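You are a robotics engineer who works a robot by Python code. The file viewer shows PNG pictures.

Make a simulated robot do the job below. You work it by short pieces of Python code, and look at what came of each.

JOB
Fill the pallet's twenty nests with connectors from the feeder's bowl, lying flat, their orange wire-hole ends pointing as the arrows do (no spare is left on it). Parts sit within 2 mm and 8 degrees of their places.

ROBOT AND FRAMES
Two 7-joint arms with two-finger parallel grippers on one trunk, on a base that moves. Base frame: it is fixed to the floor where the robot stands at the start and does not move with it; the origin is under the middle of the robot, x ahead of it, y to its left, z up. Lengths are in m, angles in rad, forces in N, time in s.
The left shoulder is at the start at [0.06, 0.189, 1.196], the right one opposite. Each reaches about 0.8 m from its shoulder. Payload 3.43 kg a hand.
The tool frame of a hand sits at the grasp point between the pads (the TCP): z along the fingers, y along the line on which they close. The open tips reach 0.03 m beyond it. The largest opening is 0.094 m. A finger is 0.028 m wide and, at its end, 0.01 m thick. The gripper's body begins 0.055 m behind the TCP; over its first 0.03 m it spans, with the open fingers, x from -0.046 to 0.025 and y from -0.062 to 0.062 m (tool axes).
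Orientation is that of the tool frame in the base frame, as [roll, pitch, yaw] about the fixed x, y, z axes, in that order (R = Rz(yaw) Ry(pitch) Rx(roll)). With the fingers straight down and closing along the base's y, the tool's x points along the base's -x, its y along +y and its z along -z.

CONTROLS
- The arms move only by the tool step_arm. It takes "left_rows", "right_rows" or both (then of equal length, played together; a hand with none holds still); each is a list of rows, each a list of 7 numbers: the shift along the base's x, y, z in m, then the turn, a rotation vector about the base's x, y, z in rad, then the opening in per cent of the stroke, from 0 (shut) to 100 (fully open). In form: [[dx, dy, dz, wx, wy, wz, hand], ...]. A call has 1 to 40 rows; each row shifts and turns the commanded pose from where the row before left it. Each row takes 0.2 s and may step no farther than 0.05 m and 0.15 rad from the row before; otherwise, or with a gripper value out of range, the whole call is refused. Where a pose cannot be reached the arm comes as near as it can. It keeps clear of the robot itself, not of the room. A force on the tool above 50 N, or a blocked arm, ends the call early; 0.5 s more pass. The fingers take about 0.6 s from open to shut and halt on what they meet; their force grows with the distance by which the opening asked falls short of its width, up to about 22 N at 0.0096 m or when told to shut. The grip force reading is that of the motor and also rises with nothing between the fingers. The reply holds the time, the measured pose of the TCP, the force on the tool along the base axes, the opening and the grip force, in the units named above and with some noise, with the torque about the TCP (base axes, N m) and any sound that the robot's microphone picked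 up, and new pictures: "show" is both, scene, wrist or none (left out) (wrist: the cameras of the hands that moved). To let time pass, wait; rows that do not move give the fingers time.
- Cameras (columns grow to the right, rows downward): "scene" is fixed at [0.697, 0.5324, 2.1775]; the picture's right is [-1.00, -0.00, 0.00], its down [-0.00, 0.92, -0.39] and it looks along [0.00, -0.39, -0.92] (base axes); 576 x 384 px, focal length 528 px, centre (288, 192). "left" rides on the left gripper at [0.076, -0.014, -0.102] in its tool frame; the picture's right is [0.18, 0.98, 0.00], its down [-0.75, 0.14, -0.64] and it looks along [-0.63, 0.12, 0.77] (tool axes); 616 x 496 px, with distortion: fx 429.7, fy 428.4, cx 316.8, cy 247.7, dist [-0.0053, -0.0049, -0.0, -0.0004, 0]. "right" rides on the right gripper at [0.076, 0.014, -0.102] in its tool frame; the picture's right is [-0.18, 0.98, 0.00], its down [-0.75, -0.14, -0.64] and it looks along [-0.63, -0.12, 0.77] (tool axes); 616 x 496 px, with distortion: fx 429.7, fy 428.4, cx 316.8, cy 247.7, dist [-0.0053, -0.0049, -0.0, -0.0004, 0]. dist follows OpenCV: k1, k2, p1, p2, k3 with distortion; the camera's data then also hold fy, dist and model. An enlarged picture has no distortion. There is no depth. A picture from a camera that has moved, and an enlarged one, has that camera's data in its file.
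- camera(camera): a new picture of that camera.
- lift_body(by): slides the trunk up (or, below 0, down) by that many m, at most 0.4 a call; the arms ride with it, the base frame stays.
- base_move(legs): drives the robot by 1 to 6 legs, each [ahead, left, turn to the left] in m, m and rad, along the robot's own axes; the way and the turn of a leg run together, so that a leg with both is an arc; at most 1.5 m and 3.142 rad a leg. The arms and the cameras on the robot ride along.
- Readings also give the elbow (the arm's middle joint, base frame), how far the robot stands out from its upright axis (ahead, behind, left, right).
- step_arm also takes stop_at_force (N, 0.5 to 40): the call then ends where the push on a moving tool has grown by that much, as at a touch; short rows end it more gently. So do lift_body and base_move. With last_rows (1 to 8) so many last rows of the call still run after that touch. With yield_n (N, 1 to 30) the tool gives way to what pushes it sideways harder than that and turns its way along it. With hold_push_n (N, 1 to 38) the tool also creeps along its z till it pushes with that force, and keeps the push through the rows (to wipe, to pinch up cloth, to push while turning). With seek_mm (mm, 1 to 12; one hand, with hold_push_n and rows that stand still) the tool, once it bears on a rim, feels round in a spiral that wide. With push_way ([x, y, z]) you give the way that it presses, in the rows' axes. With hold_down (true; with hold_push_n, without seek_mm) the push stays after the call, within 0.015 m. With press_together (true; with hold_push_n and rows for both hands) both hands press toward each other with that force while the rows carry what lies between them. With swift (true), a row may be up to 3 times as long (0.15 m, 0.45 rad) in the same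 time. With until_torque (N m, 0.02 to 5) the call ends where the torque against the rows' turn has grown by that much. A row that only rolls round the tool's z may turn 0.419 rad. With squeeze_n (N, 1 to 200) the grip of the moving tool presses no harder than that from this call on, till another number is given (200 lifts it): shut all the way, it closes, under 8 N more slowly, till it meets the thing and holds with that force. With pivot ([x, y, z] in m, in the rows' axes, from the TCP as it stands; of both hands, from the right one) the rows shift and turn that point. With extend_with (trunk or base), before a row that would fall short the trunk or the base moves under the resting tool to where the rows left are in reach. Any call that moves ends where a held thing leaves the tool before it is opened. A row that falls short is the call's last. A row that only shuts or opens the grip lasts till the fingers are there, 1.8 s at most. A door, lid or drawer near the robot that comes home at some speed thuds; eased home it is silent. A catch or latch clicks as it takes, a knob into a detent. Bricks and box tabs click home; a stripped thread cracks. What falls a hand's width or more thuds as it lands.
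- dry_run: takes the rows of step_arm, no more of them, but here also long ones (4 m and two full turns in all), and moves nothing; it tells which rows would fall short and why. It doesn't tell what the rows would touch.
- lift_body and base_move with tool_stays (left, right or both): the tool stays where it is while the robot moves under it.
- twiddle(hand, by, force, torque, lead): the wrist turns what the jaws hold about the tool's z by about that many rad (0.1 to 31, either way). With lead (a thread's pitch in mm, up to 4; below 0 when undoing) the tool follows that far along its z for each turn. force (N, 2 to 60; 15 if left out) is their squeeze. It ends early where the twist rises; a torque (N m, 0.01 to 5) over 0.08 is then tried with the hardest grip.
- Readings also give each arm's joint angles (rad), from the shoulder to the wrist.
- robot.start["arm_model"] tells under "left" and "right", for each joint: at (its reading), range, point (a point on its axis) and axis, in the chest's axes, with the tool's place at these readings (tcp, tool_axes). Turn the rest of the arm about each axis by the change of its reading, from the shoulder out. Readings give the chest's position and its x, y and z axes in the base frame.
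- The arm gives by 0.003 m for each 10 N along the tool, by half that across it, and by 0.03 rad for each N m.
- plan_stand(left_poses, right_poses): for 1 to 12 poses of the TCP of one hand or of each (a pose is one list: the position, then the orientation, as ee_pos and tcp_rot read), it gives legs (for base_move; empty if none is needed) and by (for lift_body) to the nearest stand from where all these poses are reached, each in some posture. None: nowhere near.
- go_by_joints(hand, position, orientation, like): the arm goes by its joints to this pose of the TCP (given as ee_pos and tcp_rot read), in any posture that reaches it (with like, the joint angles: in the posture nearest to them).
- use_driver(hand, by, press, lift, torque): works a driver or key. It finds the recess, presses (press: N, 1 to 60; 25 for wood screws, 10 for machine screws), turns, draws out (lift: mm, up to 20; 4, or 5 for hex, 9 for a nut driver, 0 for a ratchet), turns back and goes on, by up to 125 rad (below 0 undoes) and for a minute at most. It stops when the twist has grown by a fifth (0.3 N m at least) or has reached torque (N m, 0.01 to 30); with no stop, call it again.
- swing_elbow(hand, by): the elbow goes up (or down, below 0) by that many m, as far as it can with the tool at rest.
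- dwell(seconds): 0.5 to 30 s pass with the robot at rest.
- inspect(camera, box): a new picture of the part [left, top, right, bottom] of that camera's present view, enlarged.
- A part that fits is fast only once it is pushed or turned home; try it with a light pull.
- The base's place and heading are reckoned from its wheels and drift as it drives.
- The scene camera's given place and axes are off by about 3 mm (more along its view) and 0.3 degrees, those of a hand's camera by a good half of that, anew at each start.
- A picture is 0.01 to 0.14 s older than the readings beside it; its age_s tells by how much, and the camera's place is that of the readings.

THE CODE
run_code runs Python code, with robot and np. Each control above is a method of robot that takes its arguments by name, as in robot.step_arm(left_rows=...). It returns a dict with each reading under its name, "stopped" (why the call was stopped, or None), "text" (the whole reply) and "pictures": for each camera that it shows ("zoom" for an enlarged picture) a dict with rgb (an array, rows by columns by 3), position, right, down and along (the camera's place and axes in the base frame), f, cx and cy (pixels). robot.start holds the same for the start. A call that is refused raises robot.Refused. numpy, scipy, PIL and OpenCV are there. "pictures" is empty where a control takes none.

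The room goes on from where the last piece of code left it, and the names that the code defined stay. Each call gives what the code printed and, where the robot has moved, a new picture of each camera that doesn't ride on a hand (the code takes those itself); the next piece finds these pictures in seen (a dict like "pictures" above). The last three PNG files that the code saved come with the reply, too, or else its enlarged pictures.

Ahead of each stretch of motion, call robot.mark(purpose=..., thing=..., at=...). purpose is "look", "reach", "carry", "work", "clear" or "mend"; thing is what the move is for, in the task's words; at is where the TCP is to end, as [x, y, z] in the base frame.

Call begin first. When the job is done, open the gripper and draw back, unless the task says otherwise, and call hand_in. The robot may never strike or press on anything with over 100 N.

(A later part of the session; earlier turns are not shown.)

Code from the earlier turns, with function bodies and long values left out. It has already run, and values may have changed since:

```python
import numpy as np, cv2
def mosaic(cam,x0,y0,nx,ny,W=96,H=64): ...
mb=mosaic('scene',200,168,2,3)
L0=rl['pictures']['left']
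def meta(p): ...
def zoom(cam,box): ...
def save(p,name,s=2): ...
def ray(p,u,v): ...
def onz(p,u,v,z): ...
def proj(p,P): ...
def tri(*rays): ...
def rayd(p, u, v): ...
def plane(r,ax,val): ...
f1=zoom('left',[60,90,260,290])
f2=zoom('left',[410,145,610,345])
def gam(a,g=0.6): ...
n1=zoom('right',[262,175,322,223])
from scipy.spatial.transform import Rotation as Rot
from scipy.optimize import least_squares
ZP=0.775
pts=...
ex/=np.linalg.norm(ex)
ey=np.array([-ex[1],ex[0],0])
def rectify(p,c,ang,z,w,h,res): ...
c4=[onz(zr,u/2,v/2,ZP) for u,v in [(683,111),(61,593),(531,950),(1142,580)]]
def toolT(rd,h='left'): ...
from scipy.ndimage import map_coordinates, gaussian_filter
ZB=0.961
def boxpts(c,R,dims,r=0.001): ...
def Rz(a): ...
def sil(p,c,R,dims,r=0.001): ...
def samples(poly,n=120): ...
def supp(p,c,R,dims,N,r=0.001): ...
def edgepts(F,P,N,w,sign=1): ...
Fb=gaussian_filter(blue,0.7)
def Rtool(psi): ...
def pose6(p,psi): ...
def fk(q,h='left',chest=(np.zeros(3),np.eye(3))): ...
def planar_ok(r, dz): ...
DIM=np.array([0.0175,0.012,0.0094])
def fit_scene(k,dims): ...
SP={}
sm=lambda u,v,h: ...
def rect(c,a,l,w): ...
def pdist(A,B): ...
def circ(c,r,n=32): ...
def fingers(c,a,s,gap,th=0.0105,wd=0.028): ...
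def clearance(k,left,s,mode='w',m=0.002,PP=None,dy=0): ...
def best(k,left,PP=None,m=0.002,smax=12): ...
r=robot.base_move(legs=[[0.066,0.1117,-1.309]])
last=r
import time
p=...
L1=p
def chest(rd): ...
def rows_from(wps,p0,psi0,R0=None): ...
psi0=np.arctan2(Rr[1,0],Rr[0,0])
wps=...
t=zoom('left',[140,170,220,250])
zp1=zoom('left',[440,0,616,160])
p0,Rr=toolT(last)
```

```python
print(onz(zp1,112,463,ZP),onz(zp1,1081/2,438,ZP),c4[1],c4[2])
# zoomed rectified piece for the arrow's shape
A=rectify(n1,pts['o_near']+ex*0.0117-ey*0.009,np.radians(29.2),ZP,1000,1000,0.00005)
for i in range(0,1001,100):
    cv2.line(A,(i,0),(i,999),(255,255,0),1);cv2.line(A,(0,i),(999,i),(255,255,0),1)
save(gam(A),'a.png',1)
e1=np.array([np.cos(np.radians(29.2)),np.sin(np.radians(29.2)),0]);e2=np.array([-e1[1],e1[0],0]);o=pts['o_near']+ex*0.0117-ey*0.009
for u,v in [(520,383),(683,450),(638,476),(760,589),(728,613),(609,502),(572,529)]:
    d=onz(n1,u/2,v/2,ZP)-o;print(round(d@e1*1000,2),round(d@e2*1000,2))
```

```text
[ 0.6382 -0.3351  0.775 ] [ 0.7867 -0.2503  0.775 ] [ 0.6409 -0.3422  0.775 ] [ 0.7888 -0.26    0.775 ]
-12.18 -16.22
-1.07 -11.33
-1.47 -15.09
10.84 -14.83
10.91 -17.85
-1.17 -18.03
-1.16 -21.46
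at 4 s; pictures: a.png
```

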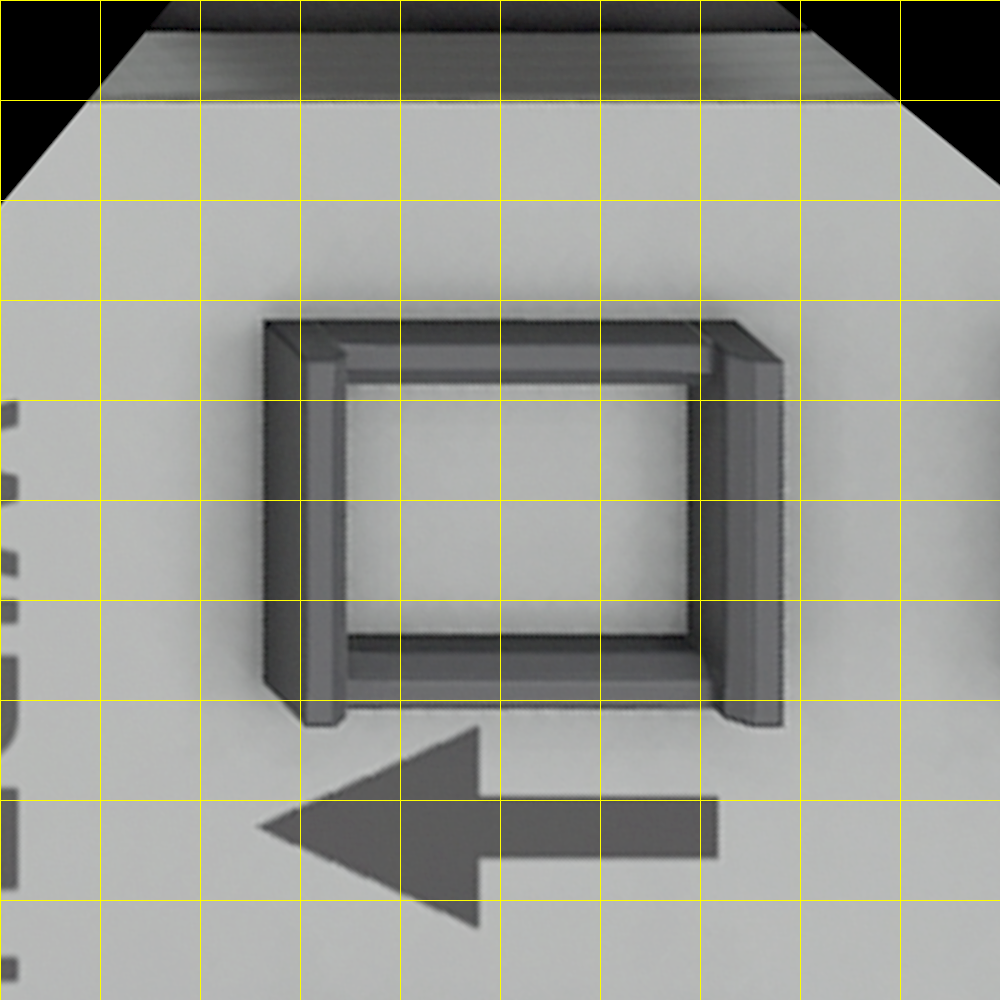

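```python
LOG=[]   # (reading, camera meta)
def camR(p):
    M=np.array([p['right'],p['down'],p['along']]).T;U,_,V=np.linalg.svd(M);return U@V
LOG.append((robot.start,meta(L0)));LOG.append((last,meta(L1)))
def mount():
    ps=[];Rs=[]
    for rd,p in LOG:
        t,R=toolT(rd);Rs.append(R.T@camR(p))
    Rm=Rot.from_matrix(np.array(Rs)).mean().as_matrix()
    for rd,p in LOG:
        t,_=toolT(rd);R=camR(p)@Rm.T;ps.append(R.T@(p['position']-t))
    return np.mean(ps,0),Rm,np.std(ps,0)
MP,MR,_=mount()
def tool_of(p):
    R=camR(p)@MR.T; return p['position']-R@MP,R
cur=L1
def path(pts,radii):
    pts=[np.array(p,float) for p in pts];out=[pts[0]]
    for i in range(1,len(pts)-1):
        a,b,c=pts[i-1],pts[i],pts[i+1];r1,r2=radii[i-1]
        l1,l2=np.linalg.norm(b-a),np.linalg.norm(c-b)
        s=b+(a-b)/l1*min(r1,l1);e=b+(c-b)/l2*min(r2,l2)
        for t in np.linspace(0,1,25): out.append((1-t)**2*s+2*t*(1-t)*b+t*t*e)
    out.append(pts[-1]);out=np.array(out)
    s=np.r_[0,np.cumsum(np.linalg.norm(np.diff(out,axis=0),axis=1))]
    S=np.linspace(0,s[-1],400)
    return np.stack([np.interp(S,s,out[:,i]) for i in range(3)],1),S
def sstep(x):
    x=np.clip(x,0,1);a=.2
    return np.where(x<a,x*x/(2*a*(1-a)),np.where(x>1-a,1-(1-x)**2/(2*a*(1-a)),(x-a/2)/(1-a)))
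def plan(pts,radii,R0,psi1,g0,g1,turn=(0.02,0.02),grip=(0.02,0.05),vmax=0.046,acc=0.016,v0=0.004):
    P,S=path(pts,radii);Ltot=S[-1]
    psi0=np.arctan2(R0[1,0],R0[0,0])%(2*np.pi)
    u=sstep((S-turn[0])/max(Ltot-turn[0]-turn[1],1e-6))
    dpsi=psi1-psi0;tilt=Rot.from_matrix(R0@Rtool(psi0).T).as_rotvec()
    ds=S[1];v=np.minimum(vmax,0.14/(np.abs(np.gradient(u*dpsi,ds))+1e-9))
    v[0]=v[-1]=v0
    for i in range(1,len(v)): v[i]=min(v[i],np.sqrt(v[i-1]**2+2*acc*ds))
    for i in range(len(v)-2,-1,-1): v[i]=min(v[i],np.sqrt(v[i+1]**2+2*acc*ds))
    T=np.r_[0,np.cumsum(2*ds/(v[1:]+v[:-1]))];n=int(np.ceil(T[-1]))
    sk=np.interp(np.linspace(0,T[-1],n+1),T,S)
    rows=[];poses=[];p=P[0];R=R0
    for s in sk[1:]:
        q=np.array([np.interp(s,S,P[:,i]) for i in range(3)]);uu=np.interp(s,S,u)
        Rn=Rot.from_rotvec(tilt*(1-uu)).as_matrix()@Rtool(psi0+dpsi*uu)
        g=g1 if grip is None else g0+(g1-g0)*np.clip((s-grip[0])/max(Ltot-grip[0]-grip[1],1e-6),0,1)
        rows.append([*map(float,q-p),*map(float,Rot.from_matrix(Rn@R.T).as_rotvec()),float(g)]);poses.append((q,Rn));p,R=q,Rn
    return rows,poses
def run(rows,**kw):
    global last,cur,GRIP
    r=robot.step_arm(left_rows=rows,show='wrist',**kw);last=r;cur=r['pictures']['left'];LOG.append((r,meta(cur)));GRIP=rows[-1][6]
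    t,R=tool_of(cur)
    print('t',r['t'],'stop',r['stopped'],'tcp',(t*1000).round(1),'psi',round(np.degrees(np.arctan2(R[1,0],R[0,0]))%360,2),'tilt',(R[:2,2]*1000).round(1),'F',r['left_wrist_force'],'gap',r['left_finger_gap'],'gf',r['left_grasp_force'],'chest z',r['chest position'][2])
    extra=[l for l in r['text'].split('\n') if not any(l.startswith(k) for k in('t:','left_','right_','trunk','robot x','stands','chest'))]
    if extra: print(extra)
    return r
pct=lambda gap:gap/0.094*100
t0,R0_=tool_of(cur)
tgt=np.array([SP[11][0]+.004,SP[11][1]+.003,ZB+0.03+0.055])
rows,poses=plan([t0,[tgt[0],tgt[1],tgt[2]+0.05],tgt],[(0.25,0.045)],R0_,np.radians(225),100,pct(0.022),turn=(0.0,0.02))
print(len(rows),np.array([p for p,_ in poses]))
robot.mark(purpose='reach',thing="connector in the feeder's bowl",at=tgt.tolist())
r=run(rows);print(r['text'],tgt)
save(cur,'a.png',2)
```

```text
20 [[ 0.399  -0.2506  1.1668]
 [ 0.4085 -0.2269  1.1632]
 [ 0.4227 -0.1916  1.1578]
 [ 0.434  -0.1634  1.1535]
 [ 0.4438 -0.1389  1.1498]
 [ 0.4537 -0.1143  1.146 ]
 [ 0.4636 -0.0898  1.1423]
 [ 0.4734 -0.0652  1.1386]
 [ 0.4833 -0.0407  1.1348]
 [ 0.4931 -0.0162  1.1311]
 [ 0.503   0.0084  1.1272]
 [ 0.5128  0.0329  1.123 ]
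 [ 0.5226  0.0573  1.1185]
 [ 0.5324  0.0816  1.1136]
 [ 0.5421  0.1059  1.108 ]
 [ 0.552   0.1305  1.1016]
 [ 0.565   0.1627  1.0913]
 [ 0.5785  0.1965  1.0751]
 [ 0.5851  0.213   1.057 ]
 [ 0.5856  0.2141  1.046 ]]
t 8.7 stop None tcp [ 583.7  215.6 1045.7] psi 225.25 tilt [-4.7  2.8] F [0.8, 0.2, -0.7] gap 0.0221 gf 0.0 chest z 1.1984
["left joints allow a turn about the tool's z of: [3.142, -2.793]"]
t: 8.7
left_ee_pos: [0.5857, 0.2164, 1.0464]
left_tcp_rot: [3.136, -0.003, -2.355]
left_wrist_force: [0.8, 0.2, -0.7]
left_ft_torque: [0.0, 0.03, 0.01]
left_finger_gap: 0.0221
left_grasp_force: 0.0
left_joint angles: [1.88, 0.248, 0.347, 2.0, -0.005, 0.548, 0.215]
left_elbow: [0.4427, 0.1204, 1.4671]
right_ee_pos: [0.1134, -0.3034, 1.1807]
right_tcp_rot: [3.141, 0.0, 1.841]
right_wrist_force: [-0.7, 0.8, 0.4]
right_ft_torque: [-0.01, 0.0, 0.0]
right_finger_gap: 0.0942
right_grasp_force: 0.0
right_joint angles: [-0.332, 0.047, 0.012, 2.131, 0.0, 0.953, 0.332]
right_elbow: [-0.0239, -0.1062, 1.5125]
left joints allow a turn about the tool's z of: [3.142, -2.793]
trunk travel left (down, up): [-0.768, 0.222]
robot x, y, heading: [0.1157, 0.0465, -1.301]
stands out: [0.385, 0.25, 0.552, 0.271]
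chest position: [0.1144, 0.0443, 1.1984]
chest axes: [[0.2663, -0.9639, 0.0002], [0.9639, 0.2663, -0.0011], [0.001, 0.0004, 1.0]] [0.5856 0.2141 1.046 ]
at 9 s; pictures: scene, a.png
```

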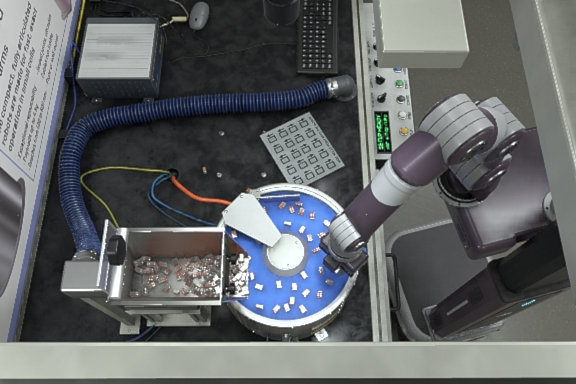

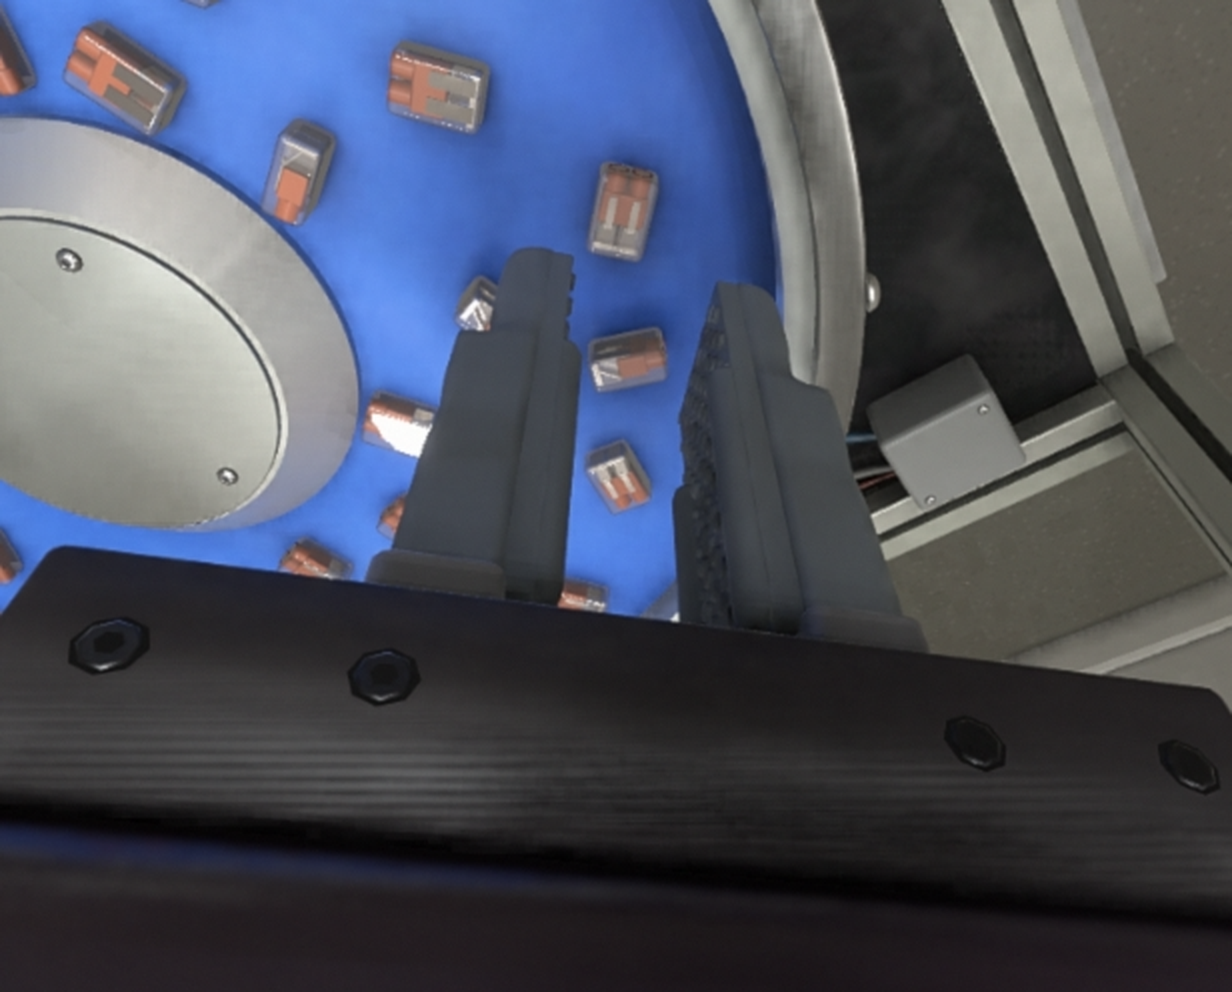

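```python
def zoomat(P,wpx=100,cam='left',base=None):
    base=base or cur
    u,v=proj(base,P);h=wpx*496/616
    x0=np.clip(u-wpx/2,0,616-wpx);y0=np.clip(v-h/2,0,496-h)
    return zoom(cam,[int(round(x0)),int(round(y0)),int(round(x0+wpx)),int(round(y0+h))])
OFF=np.array([0.004,0.003,0])
Z={k:zoomat(np.r_[SP[k][:2],ZB+.005]+OFF,80) for k in (11,10,33,7,35,17)}
V1=dict(cur=cur,Z=Z)
save(np.vstack([np.hstack([Z[k]['rgb'][:496] for k in (11,10,33)]),np.hstack([Z[k]['rgb'][:496] for k in (7,35,17)])]),'a.png',1)
ft=zoom('left',[240,110,410,247]);V1['ft']=ft;save(gam(ft['rgb']),'b.png',2.5);print(meta(ft))
```

```text
{'position': array([0.5413, 0.1505, 1.1496]), 'right': array([-0.8275,  0.5615,  0.0045]), 'down': array([0.4333, 0.6335, 0.6409]), 'along': array([ 0.357 ,  0.5323, -0.7676]), 'f': 1556.0, 'cx': 278.1, 'cy': 501.7, 'age_s': 0.029}
at 9 s; pictures: a.png, b.png
```

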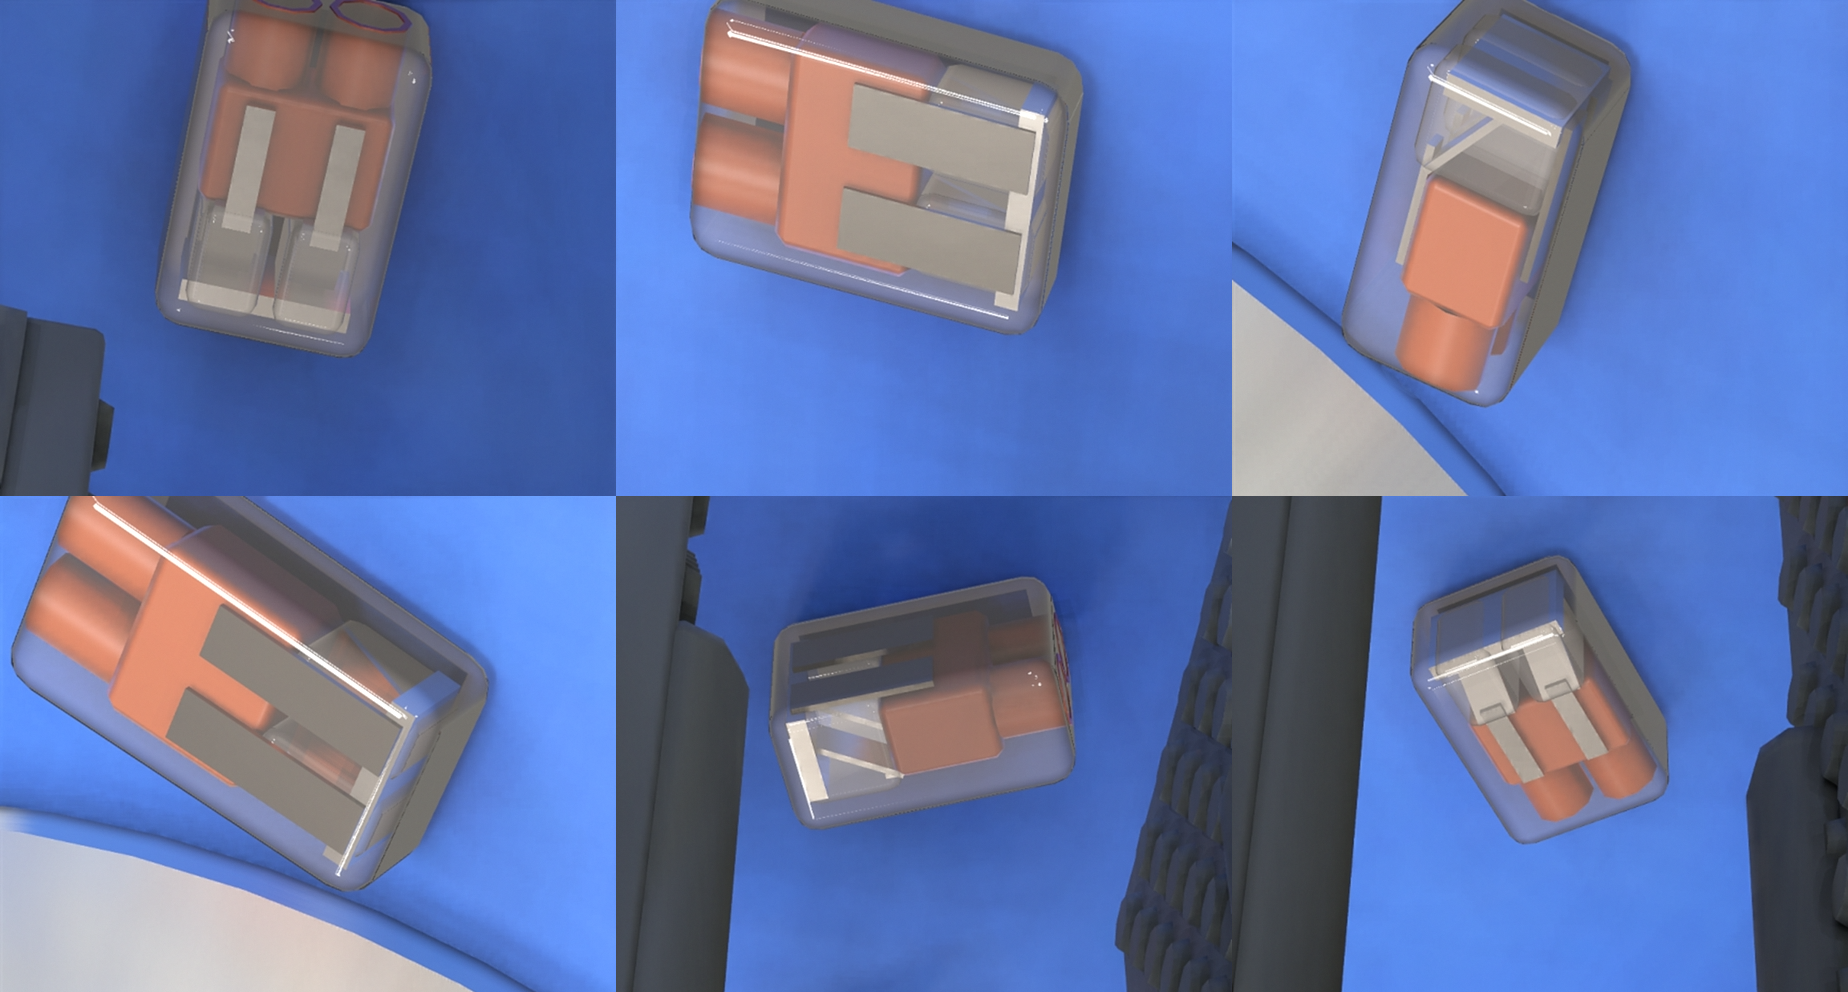

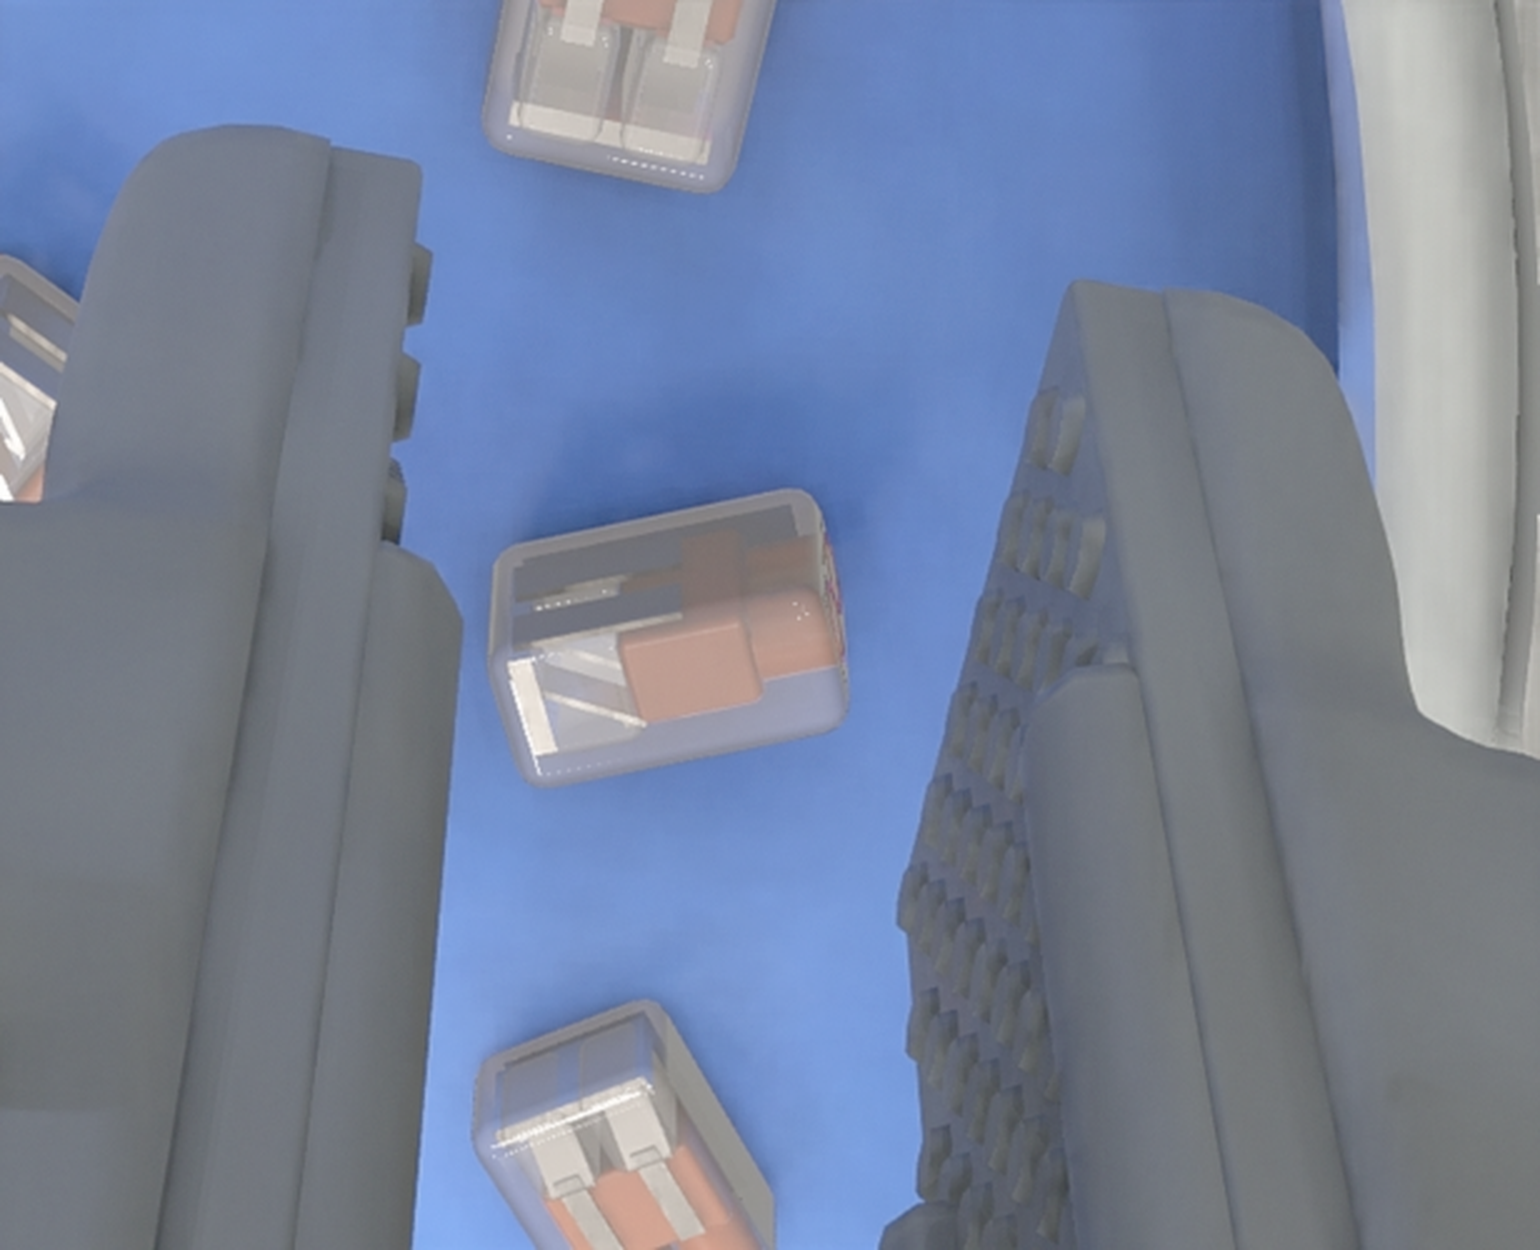

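```python
RC=0.0011
def ratio(p):
    a=gaussian_filter(p['rgb'].astype(float),(1,1,0));return (a[...,0]+2)/(a[...,2]+2)
def ppose(x,dims,z,flat=True):
    D=np.array(dims) if flat else np.array(dims)[[0,2,1]]
    return np.array([x[0],x[1],z+D[2]/2]),Rz(x[2]),D
def samp(F,Q): return map_coordinates(F,[Q[...,1]-.5,Q[...,0]-.5],order=1,mode='constant',cval=np.nan)
def floor_edges(F,P,N,w,thr=0.52):
    t=np.arange(w,-w-.01,-0.5);v=samp(F,P[:,None]+t[None,:,None]*N[:,None])
    ins=v>thr;k=ins.argmax(1);ok=ins.any(1)&(k>=3)&np.isfinite(v).all(1)
    return P+(t[k]+.25)[:,None]*N,ok
def coarse(p,F,x,dims,z,flat,rng=0.008):
    M=np.clip((F-0.42)/0.15,0,1);bestv=(-9,x)
    c,R,D=ppose(x,dims,z,flat);P,N=samples(sil(p,c,R,D,RC),60);u0=proj(p,c)
    J=np.stack([proj(p,c+[.001,0,0])-u0,proj(p,c+[0,.001,0])-u0],1);w=0.8*np.linalg.norm(J,axis=0).mean()
    g=np.arange(-rng*1000,rng*1000+.1,.5);G=np.stack(np.meshgrid(g,g),-1).reshape(-1,2);d=G@J.T
    sc=np.nan_to_num(samp(M,P[None]+d[:,None]-w*N[None])-samp(M,P[None]+d[:,None]+w*N[None])).mean(1)
    i=sc.argmax();return x+np.r_[G[i]/1000,0],sc[i],w
def fit_part(p,x,dims,z,flat=True,rng=0.006):
    F=ratio(p);x,sc,w=coarse(p,F,np.array(x,float),dims,z,flat,rng);S=np.array([.001,.001,.1])
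    for ww in (1.5*w,0.9*w,0.6*w):
        P,N=samples(sil(p,*ppose(x,dims,z,flat),RC));E,ok=floor_edges(F,P,N,max(ww,4));N=N[ok];h=(E[ok]*N).sum(1)
        s=least_squares(lambda y:supp(p,*ppose(x+S*y,dims,z,flat),N,RC)-h,np.zeros(3),loss='cauchy',f_scale=max(1.,.25*ww));x=x+S*s.x
    return dict(x=x,N=N,h=h,n=int(ok.sum()),rms=np.sqrt(np.median(s.fun**2))*0.8/w,p=p,flat=flat,z=z,sc=sc)
def draw(p,polys,col=(0,255,0)):
    a=p['rgb'].copy()
    for s in polys: cv2.polylines(a,[((s-.5)*16).astype(np.int32)],True,col,1,cv2.LINE_AA,4)
    return a
def tile(ims,n=3):
    ims=[cv2.resize(i,(616,496)) for i in ims]
    while len(ims)%n: ims.append(np.zeros_like(ims[0]))
    return np.vstack([np.hstack(ims[i:i+n]) for i in range(0,len(ims),n)])
c=onz(cur,624/2,212/2,ZB+.005);OFF=np.r_[c[:2]-SP[11][:2],0];print(OFF)
Z={k:zoomat(np.r_[SP[k][:2],ZB+.005]+OFF,100) for k in (11,10,33,7,35,17)};V1['Z']=Z
FT={k:fit_part(Z[k],SP[k]+OFF,DIM,ZB,k<30) for k in Z}
for k,f in FT.items(): print(k,((f['x']-SP[k])*[1000,1000,57.3]).round(2),f['n'],round(f['rms'],3))
ks=list(FT)
def res(y):
    dims=DIM+y[:3]/1000;z=ZB+y[3]/1000;r=RC+y[4]/1000;out=[];X=[]
    for i,k in enumerate(ks):
        f=FT[k];x=f['x']+y[8+3*i:11+3*i]*[.001,.001,.1];out.append(supp(f['p'],*ppose(x,dims,z,f['flat']),f['N'],r)-f['h']);X.append(x[:2])
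    S=np.array([SP[k][:2] for k in ks]);m=S.mean(0)
    pred=(S-m)@Rz(y[7]/100)[:2,:2].T+m+y[5:7]/1000
    out.append(((np.array(X)-pred)*1000*5).ravel());return np.concatenate(out)
y0=np.zeros(8+3*len(ks));y0[5:7]=OFF[:2]*1000
s=least_squares(res,y0,loss='soft_l1');print('dims',DIM*1000+s.x[:3],'z',ZB+s.x[3]/1000,'r',RC*1000+s.x[4],'shift,rot',s.x[5:8],'res',s.fun[-12:]/5,np.std(s.fun))
save(tile([draw(Z[k],[sil(Z[k],*ppose(FT[k]['x']+s.x[8+3*i:11+3*i]*[.001,.001,.1],DIM+s.x[:3]/1000,ZB+s.x[3]/1000,k<30),RC+s.x[4]/1000)]) for i,k in enumerate(ks)]),'a.png',1)
```

```text
[ 0.0015 -0.0013  0.    ]
11 [ 1.96 -1.38  3.67] 64 0.179
10 [ 2.22 -1.55  8.16] 103 0.026
33 [ 3.07 -0.85  1.44] 102 0.098
7 [ 3.48 -1.47  4.8 ] 102 0.025
35 [ 2.04 -0.41 -0.  ] 92 0.091
17 [ 1.7  -0.09  4.4 ] 108 0.116
dims [18.0941 12.2662  9.1172] z 0.9613604455318252 r 1.299749594558678 shift,rot [ 2.1953 -1.1008  0.6266] res [-0.1845 -0.1446 -0.0562 -0.5448  0.7176  0.2082  0.7079 -0.3613 -0.0282  0.5184 -0.1353  0.8184] 1.7298919033635949
at 9 s; pictures: a.png
```

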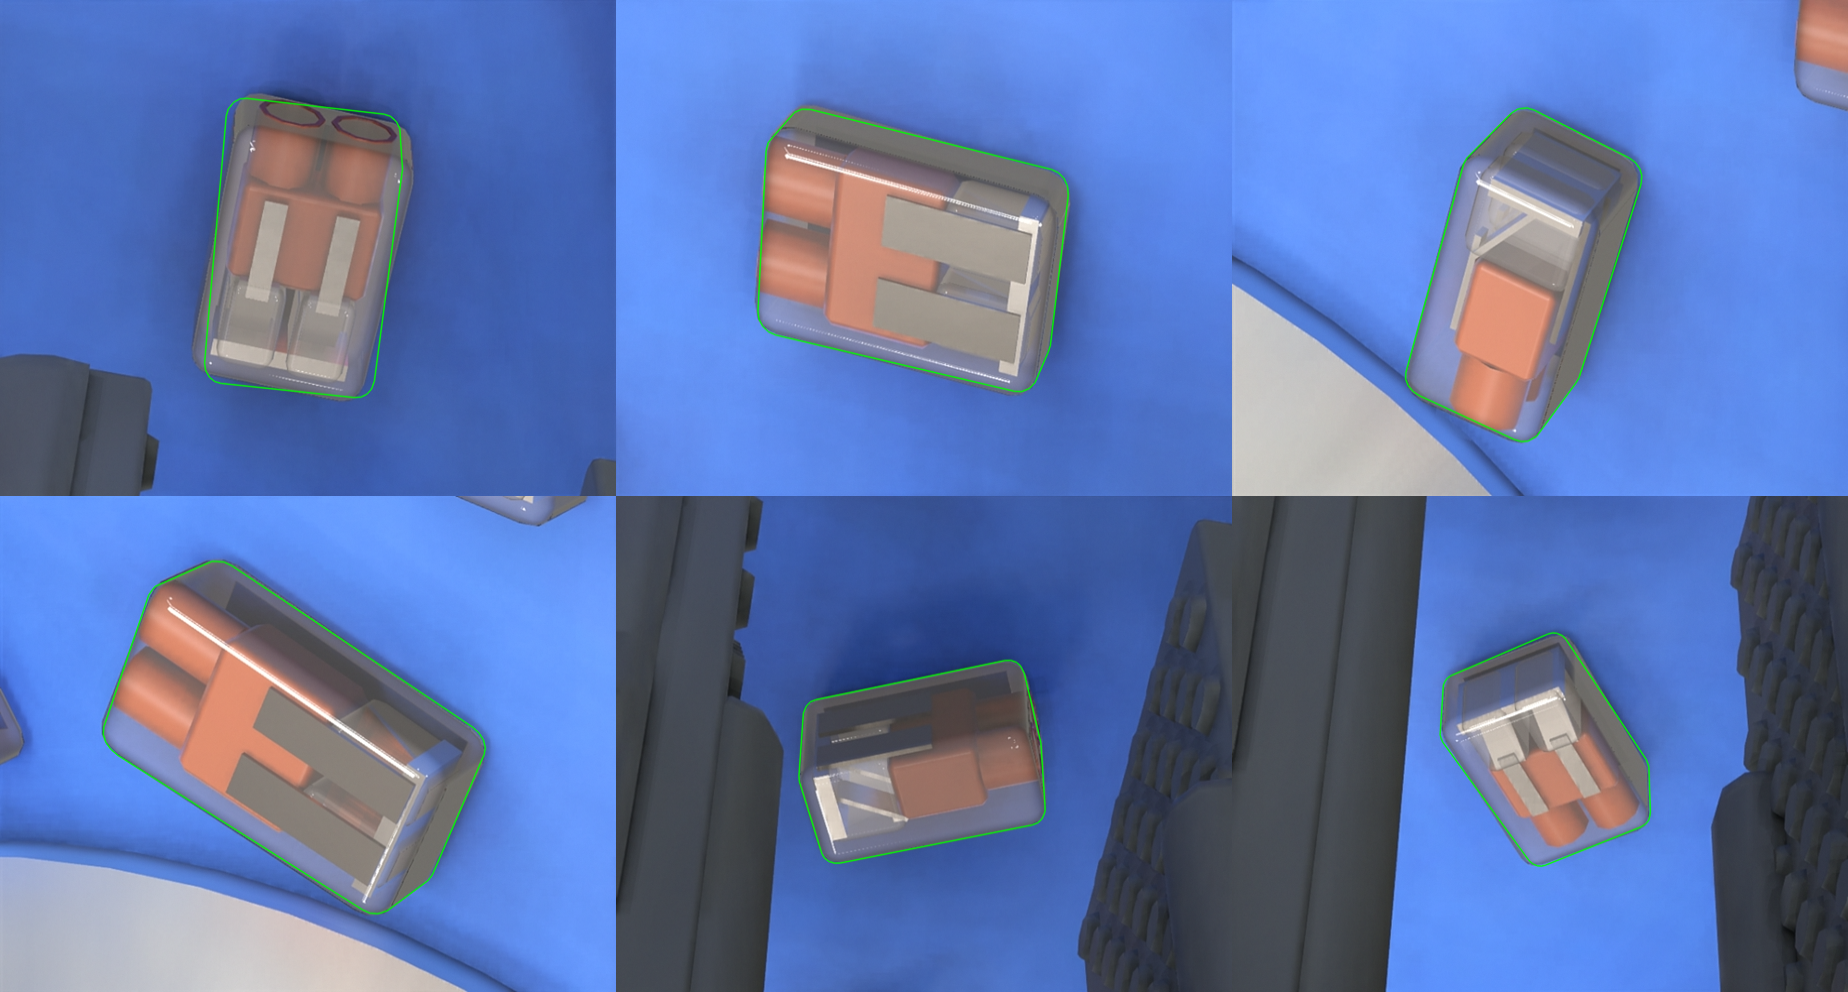

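```python
def sdist(poly,E):
    e=np.roll(poly,-1,0)-poly;n=np.stack([e[:,1],-e[:,0]],1);n/=np.linalg.norm(n,axis=1)[:,None]+1e-12
    return (E@n.T-(poly*n).sum(1)).max(1)
S3=np.array([.001,.001,.1])
def lsq(f,n,**kw): return least_squares(lambda y:f(y-1),np.ones(n),diff_step=1e-3,**kw)
def fit_part(p,x,dims,z,flat=True,rng=0.006):
    F=ratio(p);x,sc,w=coarse(p,F,np.array(x,float),dims,z,flat,rng)
    for ww in (2*w,1.2*w,0.7*w,0.5*w):
        P,N=samples(sil(p,*ppose(x,dims,z,flat),RC));E,ok=floor_edges(F,P,N,max(ww,4));E=E[ok]
        s=lsq(lambda y:sdist(sil(p,*ppose(x+S3*y,dims,z,flat),RC),E),3,loss='cauchy',f_scale=max(1.,.25*ww));x=x+S3*(s.x-1)
    return dict(x=x,E=E,n=int(ok.sum()),rms=np.sqrt(np.median(s.fun**2))*0.8/w,p=p,flat=flat,z=z,sc=sc)
Fs=ratio(mb)
def refit_scene(k):
    x=SP[k].copy();flat=k<30
    for w in (3,2,1.5):
        P,N=samples(sil(mb,*ppose(x,DIM,ZB,flat),RC));E,g=edgepts(Fb,P,N,w)
        s=lsq(lambda y:sdist(sil(mb,*ppose(x+S3*y,DIM,ZB,flat),RC),E),3,loss='soft_l1',f_scale=.7);x=x+S3*(s.x-1)
    return x
def joint():
    global ks
    ks=list(FT)
    def res(y):
        dims=DIM+y[:3]/1000;z=ZB+y[3]/1000;r=RC+y[4]/1000;out=[];X=[]
        for i,k in enumerate(ks):
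            f=FT[k];x=f['x']+y[8+3*i:11+3*i]*S3;out.append(sdist(sil(f['p'],*ppose(x,dims,z,f['flat']),r),f['E']));X.append(x[:2])
        S=np.array([SP[k][:2] for k in ks]);m=S.mean(0)
        pred=(S-m)@Rz(y[7]/100)[:2,:2].T+m+y[5:7]/1000
        out.append(((np.array(X)-pred)*1000*3).ravel());return np.concatenate(out)
    s=lsq(res,8+3*len(ks),loss='soft_l1');y=s.x-1
    print('dims',DIM*1000+y[:3],'z',ZB+y[3]/1000,'r',RC*1000+y[4],'shift,rot',y[5:8],'res',s.fun[-2*len(ks):]/3,np.std(s.fun));return y
DIM=np.array([0.018,0.0121,0.0092])
for it in range(2):
    for k in SP: SP[k]=refit_scene(k)
    FT={k:fit_part(Z[k],FT[k]['x'],DIM,ZB,k<30,0.002) for k in Z}
    for k,f in FT.items(): print(k,((f['x']-SP[k])*[1000,1000,57.3]).round(2),f['n'],round(f['rms'],3))
    y=joint();DIM=DIM+y[:3]/1000;RC+=y[4]/1000
save(tile([draw(Z[k],[sil(Z[k],*ppose(FT[k]['x']+y[8+3*i:11+3*i]*S3,DIM,ZB+y[3]/1000,k<30),RC)]) for i,k in enumerate(ks)]),'a.png',1)
# fingertips in the tool frame
t,R=tool_of(cur);print(MP)
for nm,(u,v) in dict(padL=(421,163),padR=(1072,282),seamL=(331,140),seamR=(1165,292),bumpL=(433,252)).items():
    o,d=ray(ft,u/2.5,v/2.5);o=R.T@(o-t);d=R.T@d
    print(nm,plane((o,d),2,0.028)*1000,plane((o,d),2,0.03)*1000)
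```

```text
11 [ 2.06 -1.57 -2.08] 93 0.103
10 [ 2.35 -1.85  0.61] 99 0.079
33 [ 3.18 -1.25 -3.35] 120 0.052
7 [ 3.41 -1.55  0.91] 120 0.105
35 [ 2.02 -0.65  0.76] 115 0.015
17 [ 1.35 -0.23  5.75] 110 0.094
dims [18.2891 12.7142  9.2081] z 0.9629401894689525 r 1.7356318846507013 shift,rot [ 1.5967 -1.6552  1.2754] res [ 0.1694 -0.0866 -0.1172  0.0177  0.0938  0.04   -0.0834 -0.0833  0.146   0.0824 -0.2199  0.0273] 0.43117825445714447
11 [ 2.01 -1.48 -1.71] 120 0.052
10 [ 2.48 -1.69  1.98] 120 0.085
33 [ 3.05 -1.38 -1.18] 120 0.069
7 [ 3.57 -1.51  2.5 ] 120 0.08
35 [ 1.8  -0.83 -0.79] 120 0.082
17 [ 1.49 -0.25  4.7 ] 120 0.074
dims [18.274 12.684  9.208] z 0.9629895962174012 r 1.7091272730649758 shift,rot [ 1.6102 -1.6593  1.2736] res [ 0.1432 -0.0193 -0.1567  0.0352  0.0968 -0.0401 -0.0236 -0.0123  0.0433  0.0299 -0.1074  0.0066] 0.44774993598485313
[ 0.0763 -0.0152 -0.1038]
padL [ 16.1498 -14.0801  28.    ] [ 15.2381 -14.0631  30.    ]
padR [15.9823  9.9366 28.    ] [15.068  10.3179 30.    ]
seamL [ 16.4166 -17.3536  28.    ] [ 15.5089 -17.3863  30.    ]
seamR [16.2261 13.378  28.    ] [15.3155 13.8115 30.    ]
bumpL [ 12.8455 -13.1755  28.    ] [ 11.8836 -13.1448  30.    ]
at 9 s; pictures: a.png
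```

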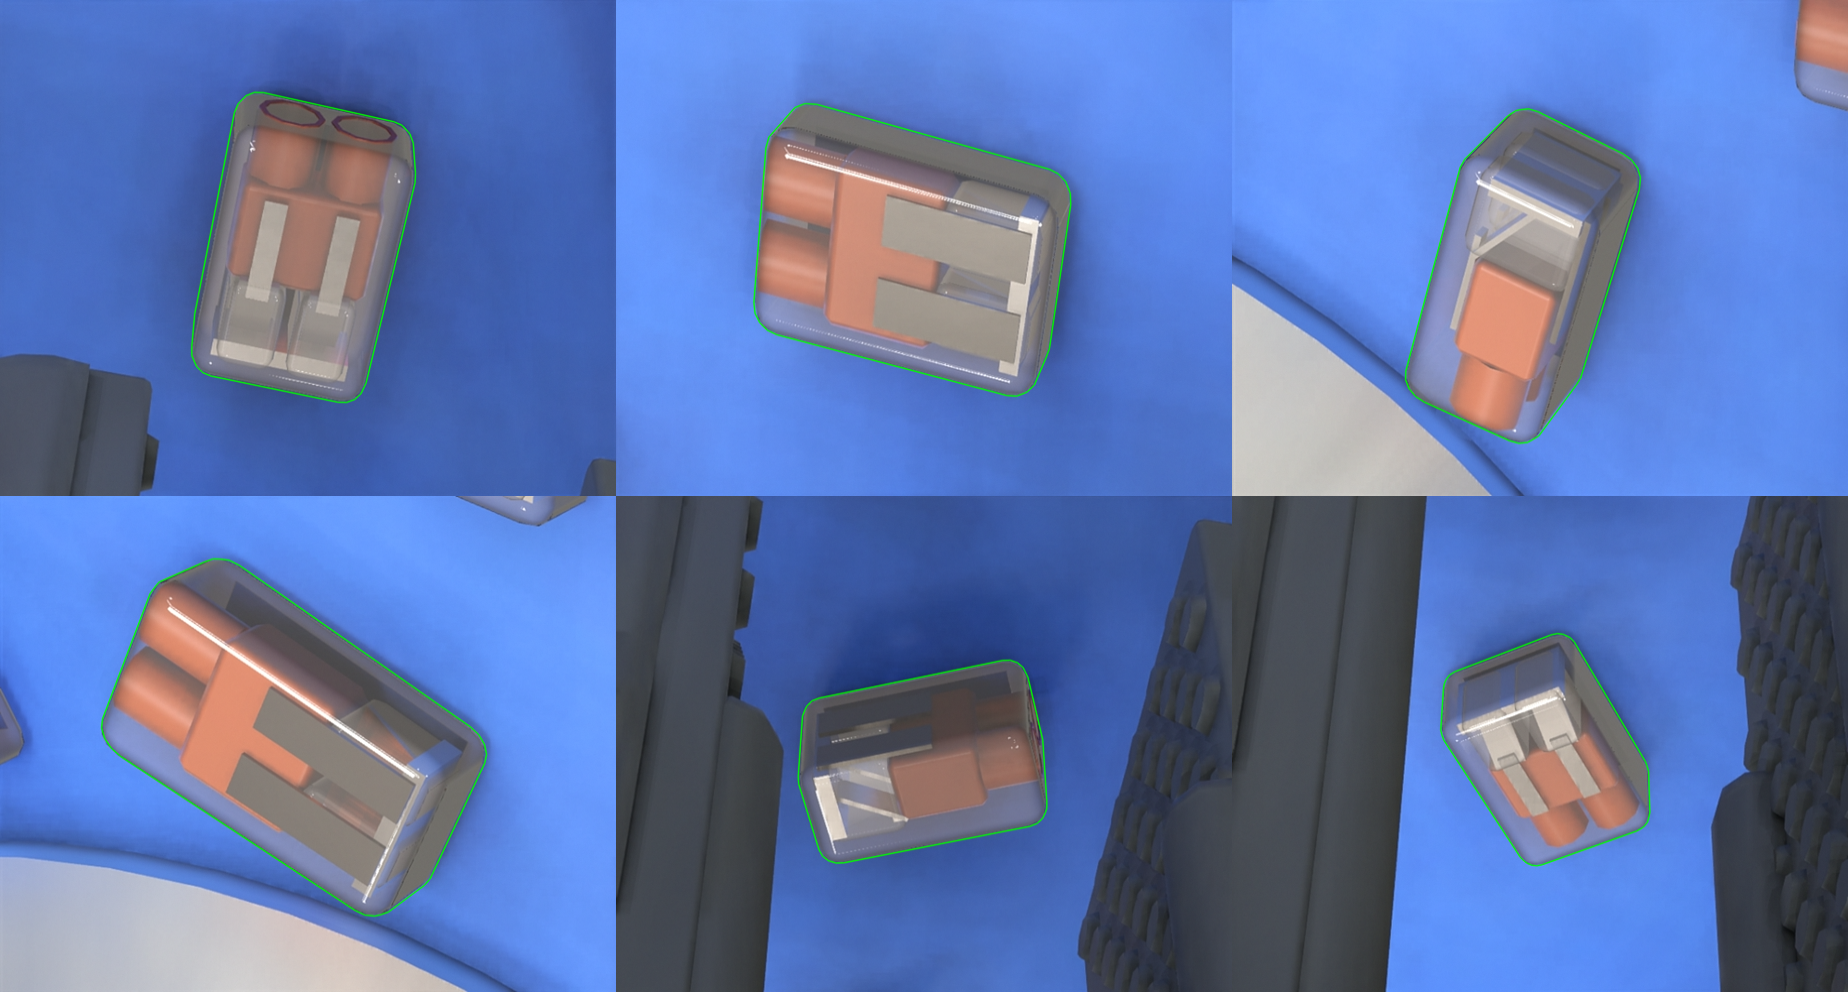

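```python
def tray(p,u,v):
    t,R=tool_of(p);o,d=ray(p,u,v);return R.T@(o-t),R.T@d
def crop(p,u,v,s=8,r=20):
    a=gam(p['rgb'])[int(v)-r:int(v)+r,int(u)-r:int(u)+r];a=cv2.resize(a,None,fx=s,fy=s,interpolation=cv2.INTER_CUBIC)
    cv2.drawMarker(a,(int((u-int(u)+r)*s),int((v-int(v)+r)*s)),(255,0,0),cv2.MARKER_CROSS,10,1);return a
PT=dict(sL0=(f1,468/1.5,59/1.5),sR0=(f2,316/1.5,57/1.5),sL1=(ft,331/2.5,140/2.5),sR1=(ft,1165/2.5,292/2.5),
 eL0=(f1,512/1.5,100/1.5),eL1=(f1,516/1.5,210/1.5),eR0=(f2,(1186-924)/1.5,85/1.5),eR1=(f2,(1103-924)/1.5,265/1.5),pL0=(f1,510/1.5,69/1.5),pR0=(f2,(1201-924)/1.5,54/1.5))
ims=[crop(*v) for v in PT.values()];save(np.vstack([np.hstack(ims[:5]),np.hstack(ims[5:])]),'a.png',1)
dg=(0.0942-0.0221)/2
for a,b,sg in (('sL0','sL1',-1),('sR0','sR1',1)):
    o,d=tray(*PT[a]);print(a,[x for x in tri((o-np.array([0,sg*dg,0]),d),tray(*PT[b]))])
for k,sg in (('eL0',-1),('eL1',-1),('eR0',1),('eR1',1),('pL0',-1),('pR0',1)):
    print(k,plane(tray(*PT[k]),1,-0.0019+sg*(0.0121+dg))*1000)
```

```text
sL0 [array([ 0.0167, -0.0173,  0.0272]), [np.float64(0.09), np.float64(0.09)]]
sR0 [array([0.0165, 0.0132, 0.0273]), [np.float64(0.01), np.float64(0.01)]]
eL0 [ 13.3309 -50.05    27.8077]
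eL1 [  2.8223 -50.05    28.0929]
eR0 [12.1857 46.25   28.8056]
eR1 [-9.1839 46.25   29.375 ]
pL0 [ 16.2244 -50.05    27.4603]
pR0 [15.5787 46.25   28.5798]
at 9 s; pictures: a.png
```

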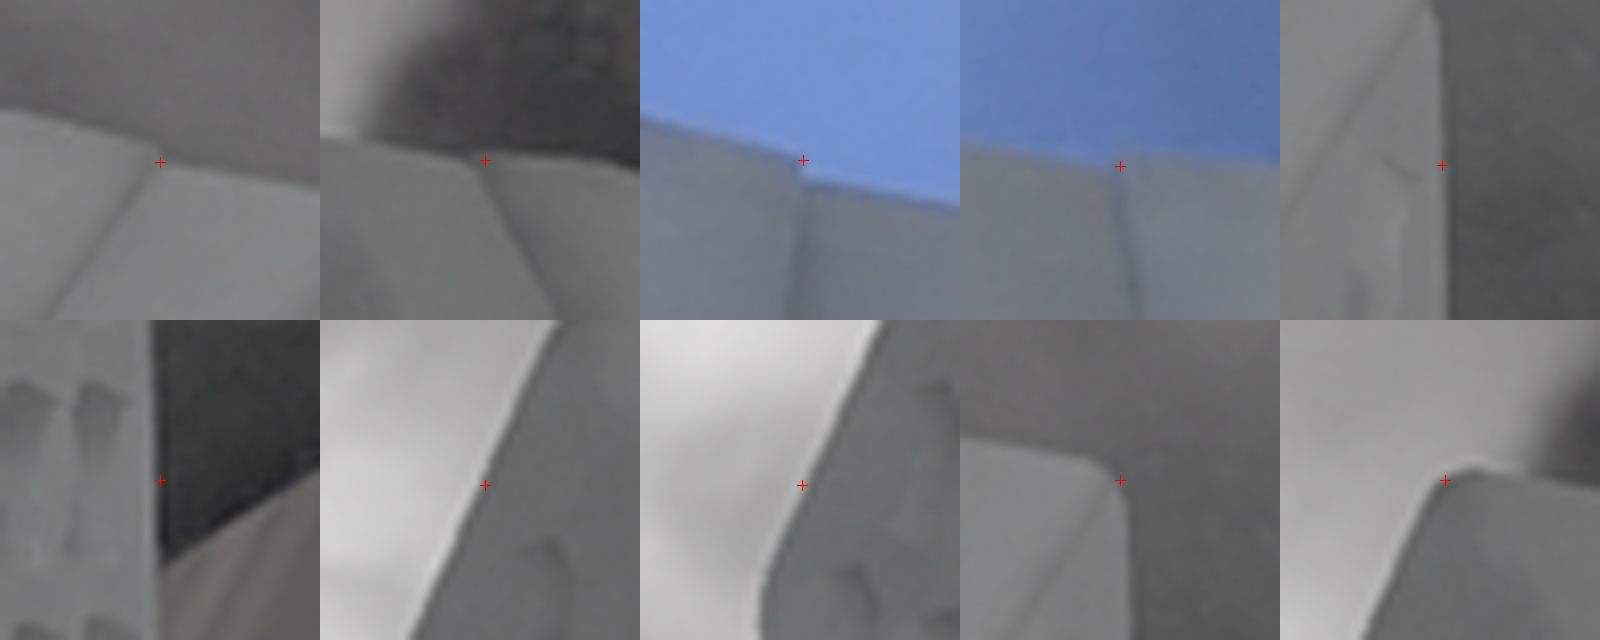

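```python
print([plane(tray(f1,516/1.5,350/1.5),1,-0.05005)*1000,plane(tray(f2,171/1.5,292/1.5),1,0.04625)*1000])
MP0,MR0=MP.copy(),MR.copy()
DEL=np.array([0.0027,-0.002,-0.0013]);DROT=np.zeros(3)
def fix(p):
    q=dict(p)
    if 'raw' not in q: q['raw']={k:np.array(p[k]) for k in('position','right','down','along')}
    g=q['raw'];C=camR(g);R=C@MR0.T
    q['tool']=(g['position']-R@MP0,R)
    q['position']=g['position']-R@DEL
    C=R@Rot.from_rotvec(DROT).as_matrix()@MR0
    q['right'],q['down'],q['along']=C.T
    return q
def tool_of(p): return p['tool']
def zoom(cam,box):
    z=robot.inspect(camera=cam,box=list(box))['pictures']['zoom']
    return fix(z) if cam=='left' else z
def heading(R): return np.arctan2(R[1,0],R[0,0])%(2*np.pi)
MOVES=[]
def run(rows,**kw):
    global last,cur,GRIP
    t0,R0=tool_of(cur);Rw=R0
    for w in rows: Rw=Rot.from_rotvec(w[3:6]).as_matrix()@Rw
    want=t0+np.array(rows)[:,:3].sum(0)
    r=robot.step_arm(left_rows=rows,show='wrist',**kw);last=r;cur=fix(r['pictures']['left']);LOG.append((r,meta(cur)));GRIP=rows[-1][6]
    t,R=tool_of(cur);MOVES.append((t0,want,t,R0,Rw,R,r))
    print('t',r['t'],'stop',r['stopped'],'tcp',(t*1000).round(1),'err',((t-want)*1000).round(1),'psi',round(np.degrees(heading(R)),2),'tilt',(R[:2,2]*1000).round(1),'F',r['left_wrist_force'],'gap',r['left_finger_gap'],'gf',r['left_grasp_force'],'cz',r['chest position'][2])
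    extra=[l for l in r['text'].split('\n') if not any(l.startswith(k) for k in('t:','left_','right_','trunk','robot x','stands','chest','left joints allow'))]
    if extra: print(extra)
    return r
cur=fix(cur);Z={k:fix(Z[k]) for k in Z};V1['Z']=Z
DIM=np.array([0.01825,0.01265,0.0092]);RC=0.0017
ZB2=0.9617
t,R=tool_of(cur);d=R@DEL
FT={k:fit_part(Z[k],FT[k]['x']-np.r_[d[:2],0],DIM,ZB2,k<30,0.002) for k in Z};V1['FT']=FT
for k,f in FT.items(): print(k,(f['x']*[1000,1000,57.3]).round(2),((f['x']-SP[k])*[1000,1000,57.3]).round(2),f['n'],round(f['rms'],3))
def line(tgt,psi,g=None,n=None,level=True,gs=None):
    t,R=tool_of(cur);d=np.array(tgt)-t
    w=Rot.from_matrix(Rtool(psi)@R.T).as_rotvec()
    if not level: w[:2]=0
    n=n or max(2,int(np.ceil(np.linalg.norm(d)/0.014)));g=GRIP if g is None else g
    k=np.linspace(0,1,n+1);fz=np.diff(1-(1-k)**1.5);fx=np.diff(np.clip(k/0.5,0,1)) if n>1 else [1]
    return [[float(d[0]*fx[i]),float(d[1]*fx[i]),float(d[2]*fz[i]),*map(float,w*fx[i]),float(g)] for i in range(n)]
x=FT[11]['x'];tgt=np.array([x[0],x[1],ZB2+0.03+0.017])
robot.mark(purpose='reach',thing="connector in the feeder's bowl",at=[float(x[0]),float(x[1]),ZB2+0.0345])
r=run(line(tgt,x[2]%(2*np.pi)));print(tgt)
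save(cur,'a.png',2)
```

```text
[array([-11.0699, -50.05  ,  26.7083]), array([-12.0029,  46.25  ,  28.4957])]
11 [ 583.61  212.46 -136.78] [ 2.07  1.23 -1.57] 120 0.013
10 [599.2  171.27 -49.08] [2.29 1.49 1.89] 120 0.021
33 [633.89 167.02  27.54] [ 2.61  1.86 -1.45] 120 0.021
7 [648.72 135.49 -74.02] [2.88 2.07 2.21] 118 0.017
35 [602.76 242.64 158.83] [ 1.6   1.55 -1.04] 120 0.004
17 [626.25 272.43  81.07] [1.05 1.82 4.29] 120 0.024
t 9.8 stop None tcp [ 582.2  213.2 1008.5] err [-1.4  0.7 -0.2] psi 223.03 tilt [ 0.2 -6.4] F [-0.9, 0.0, -0.5] gap 0.0221 gf 0.1 cz 1.1984
[0.5836 0.2125 1.0087]
at 10 s; pictures: scene, a.png
```

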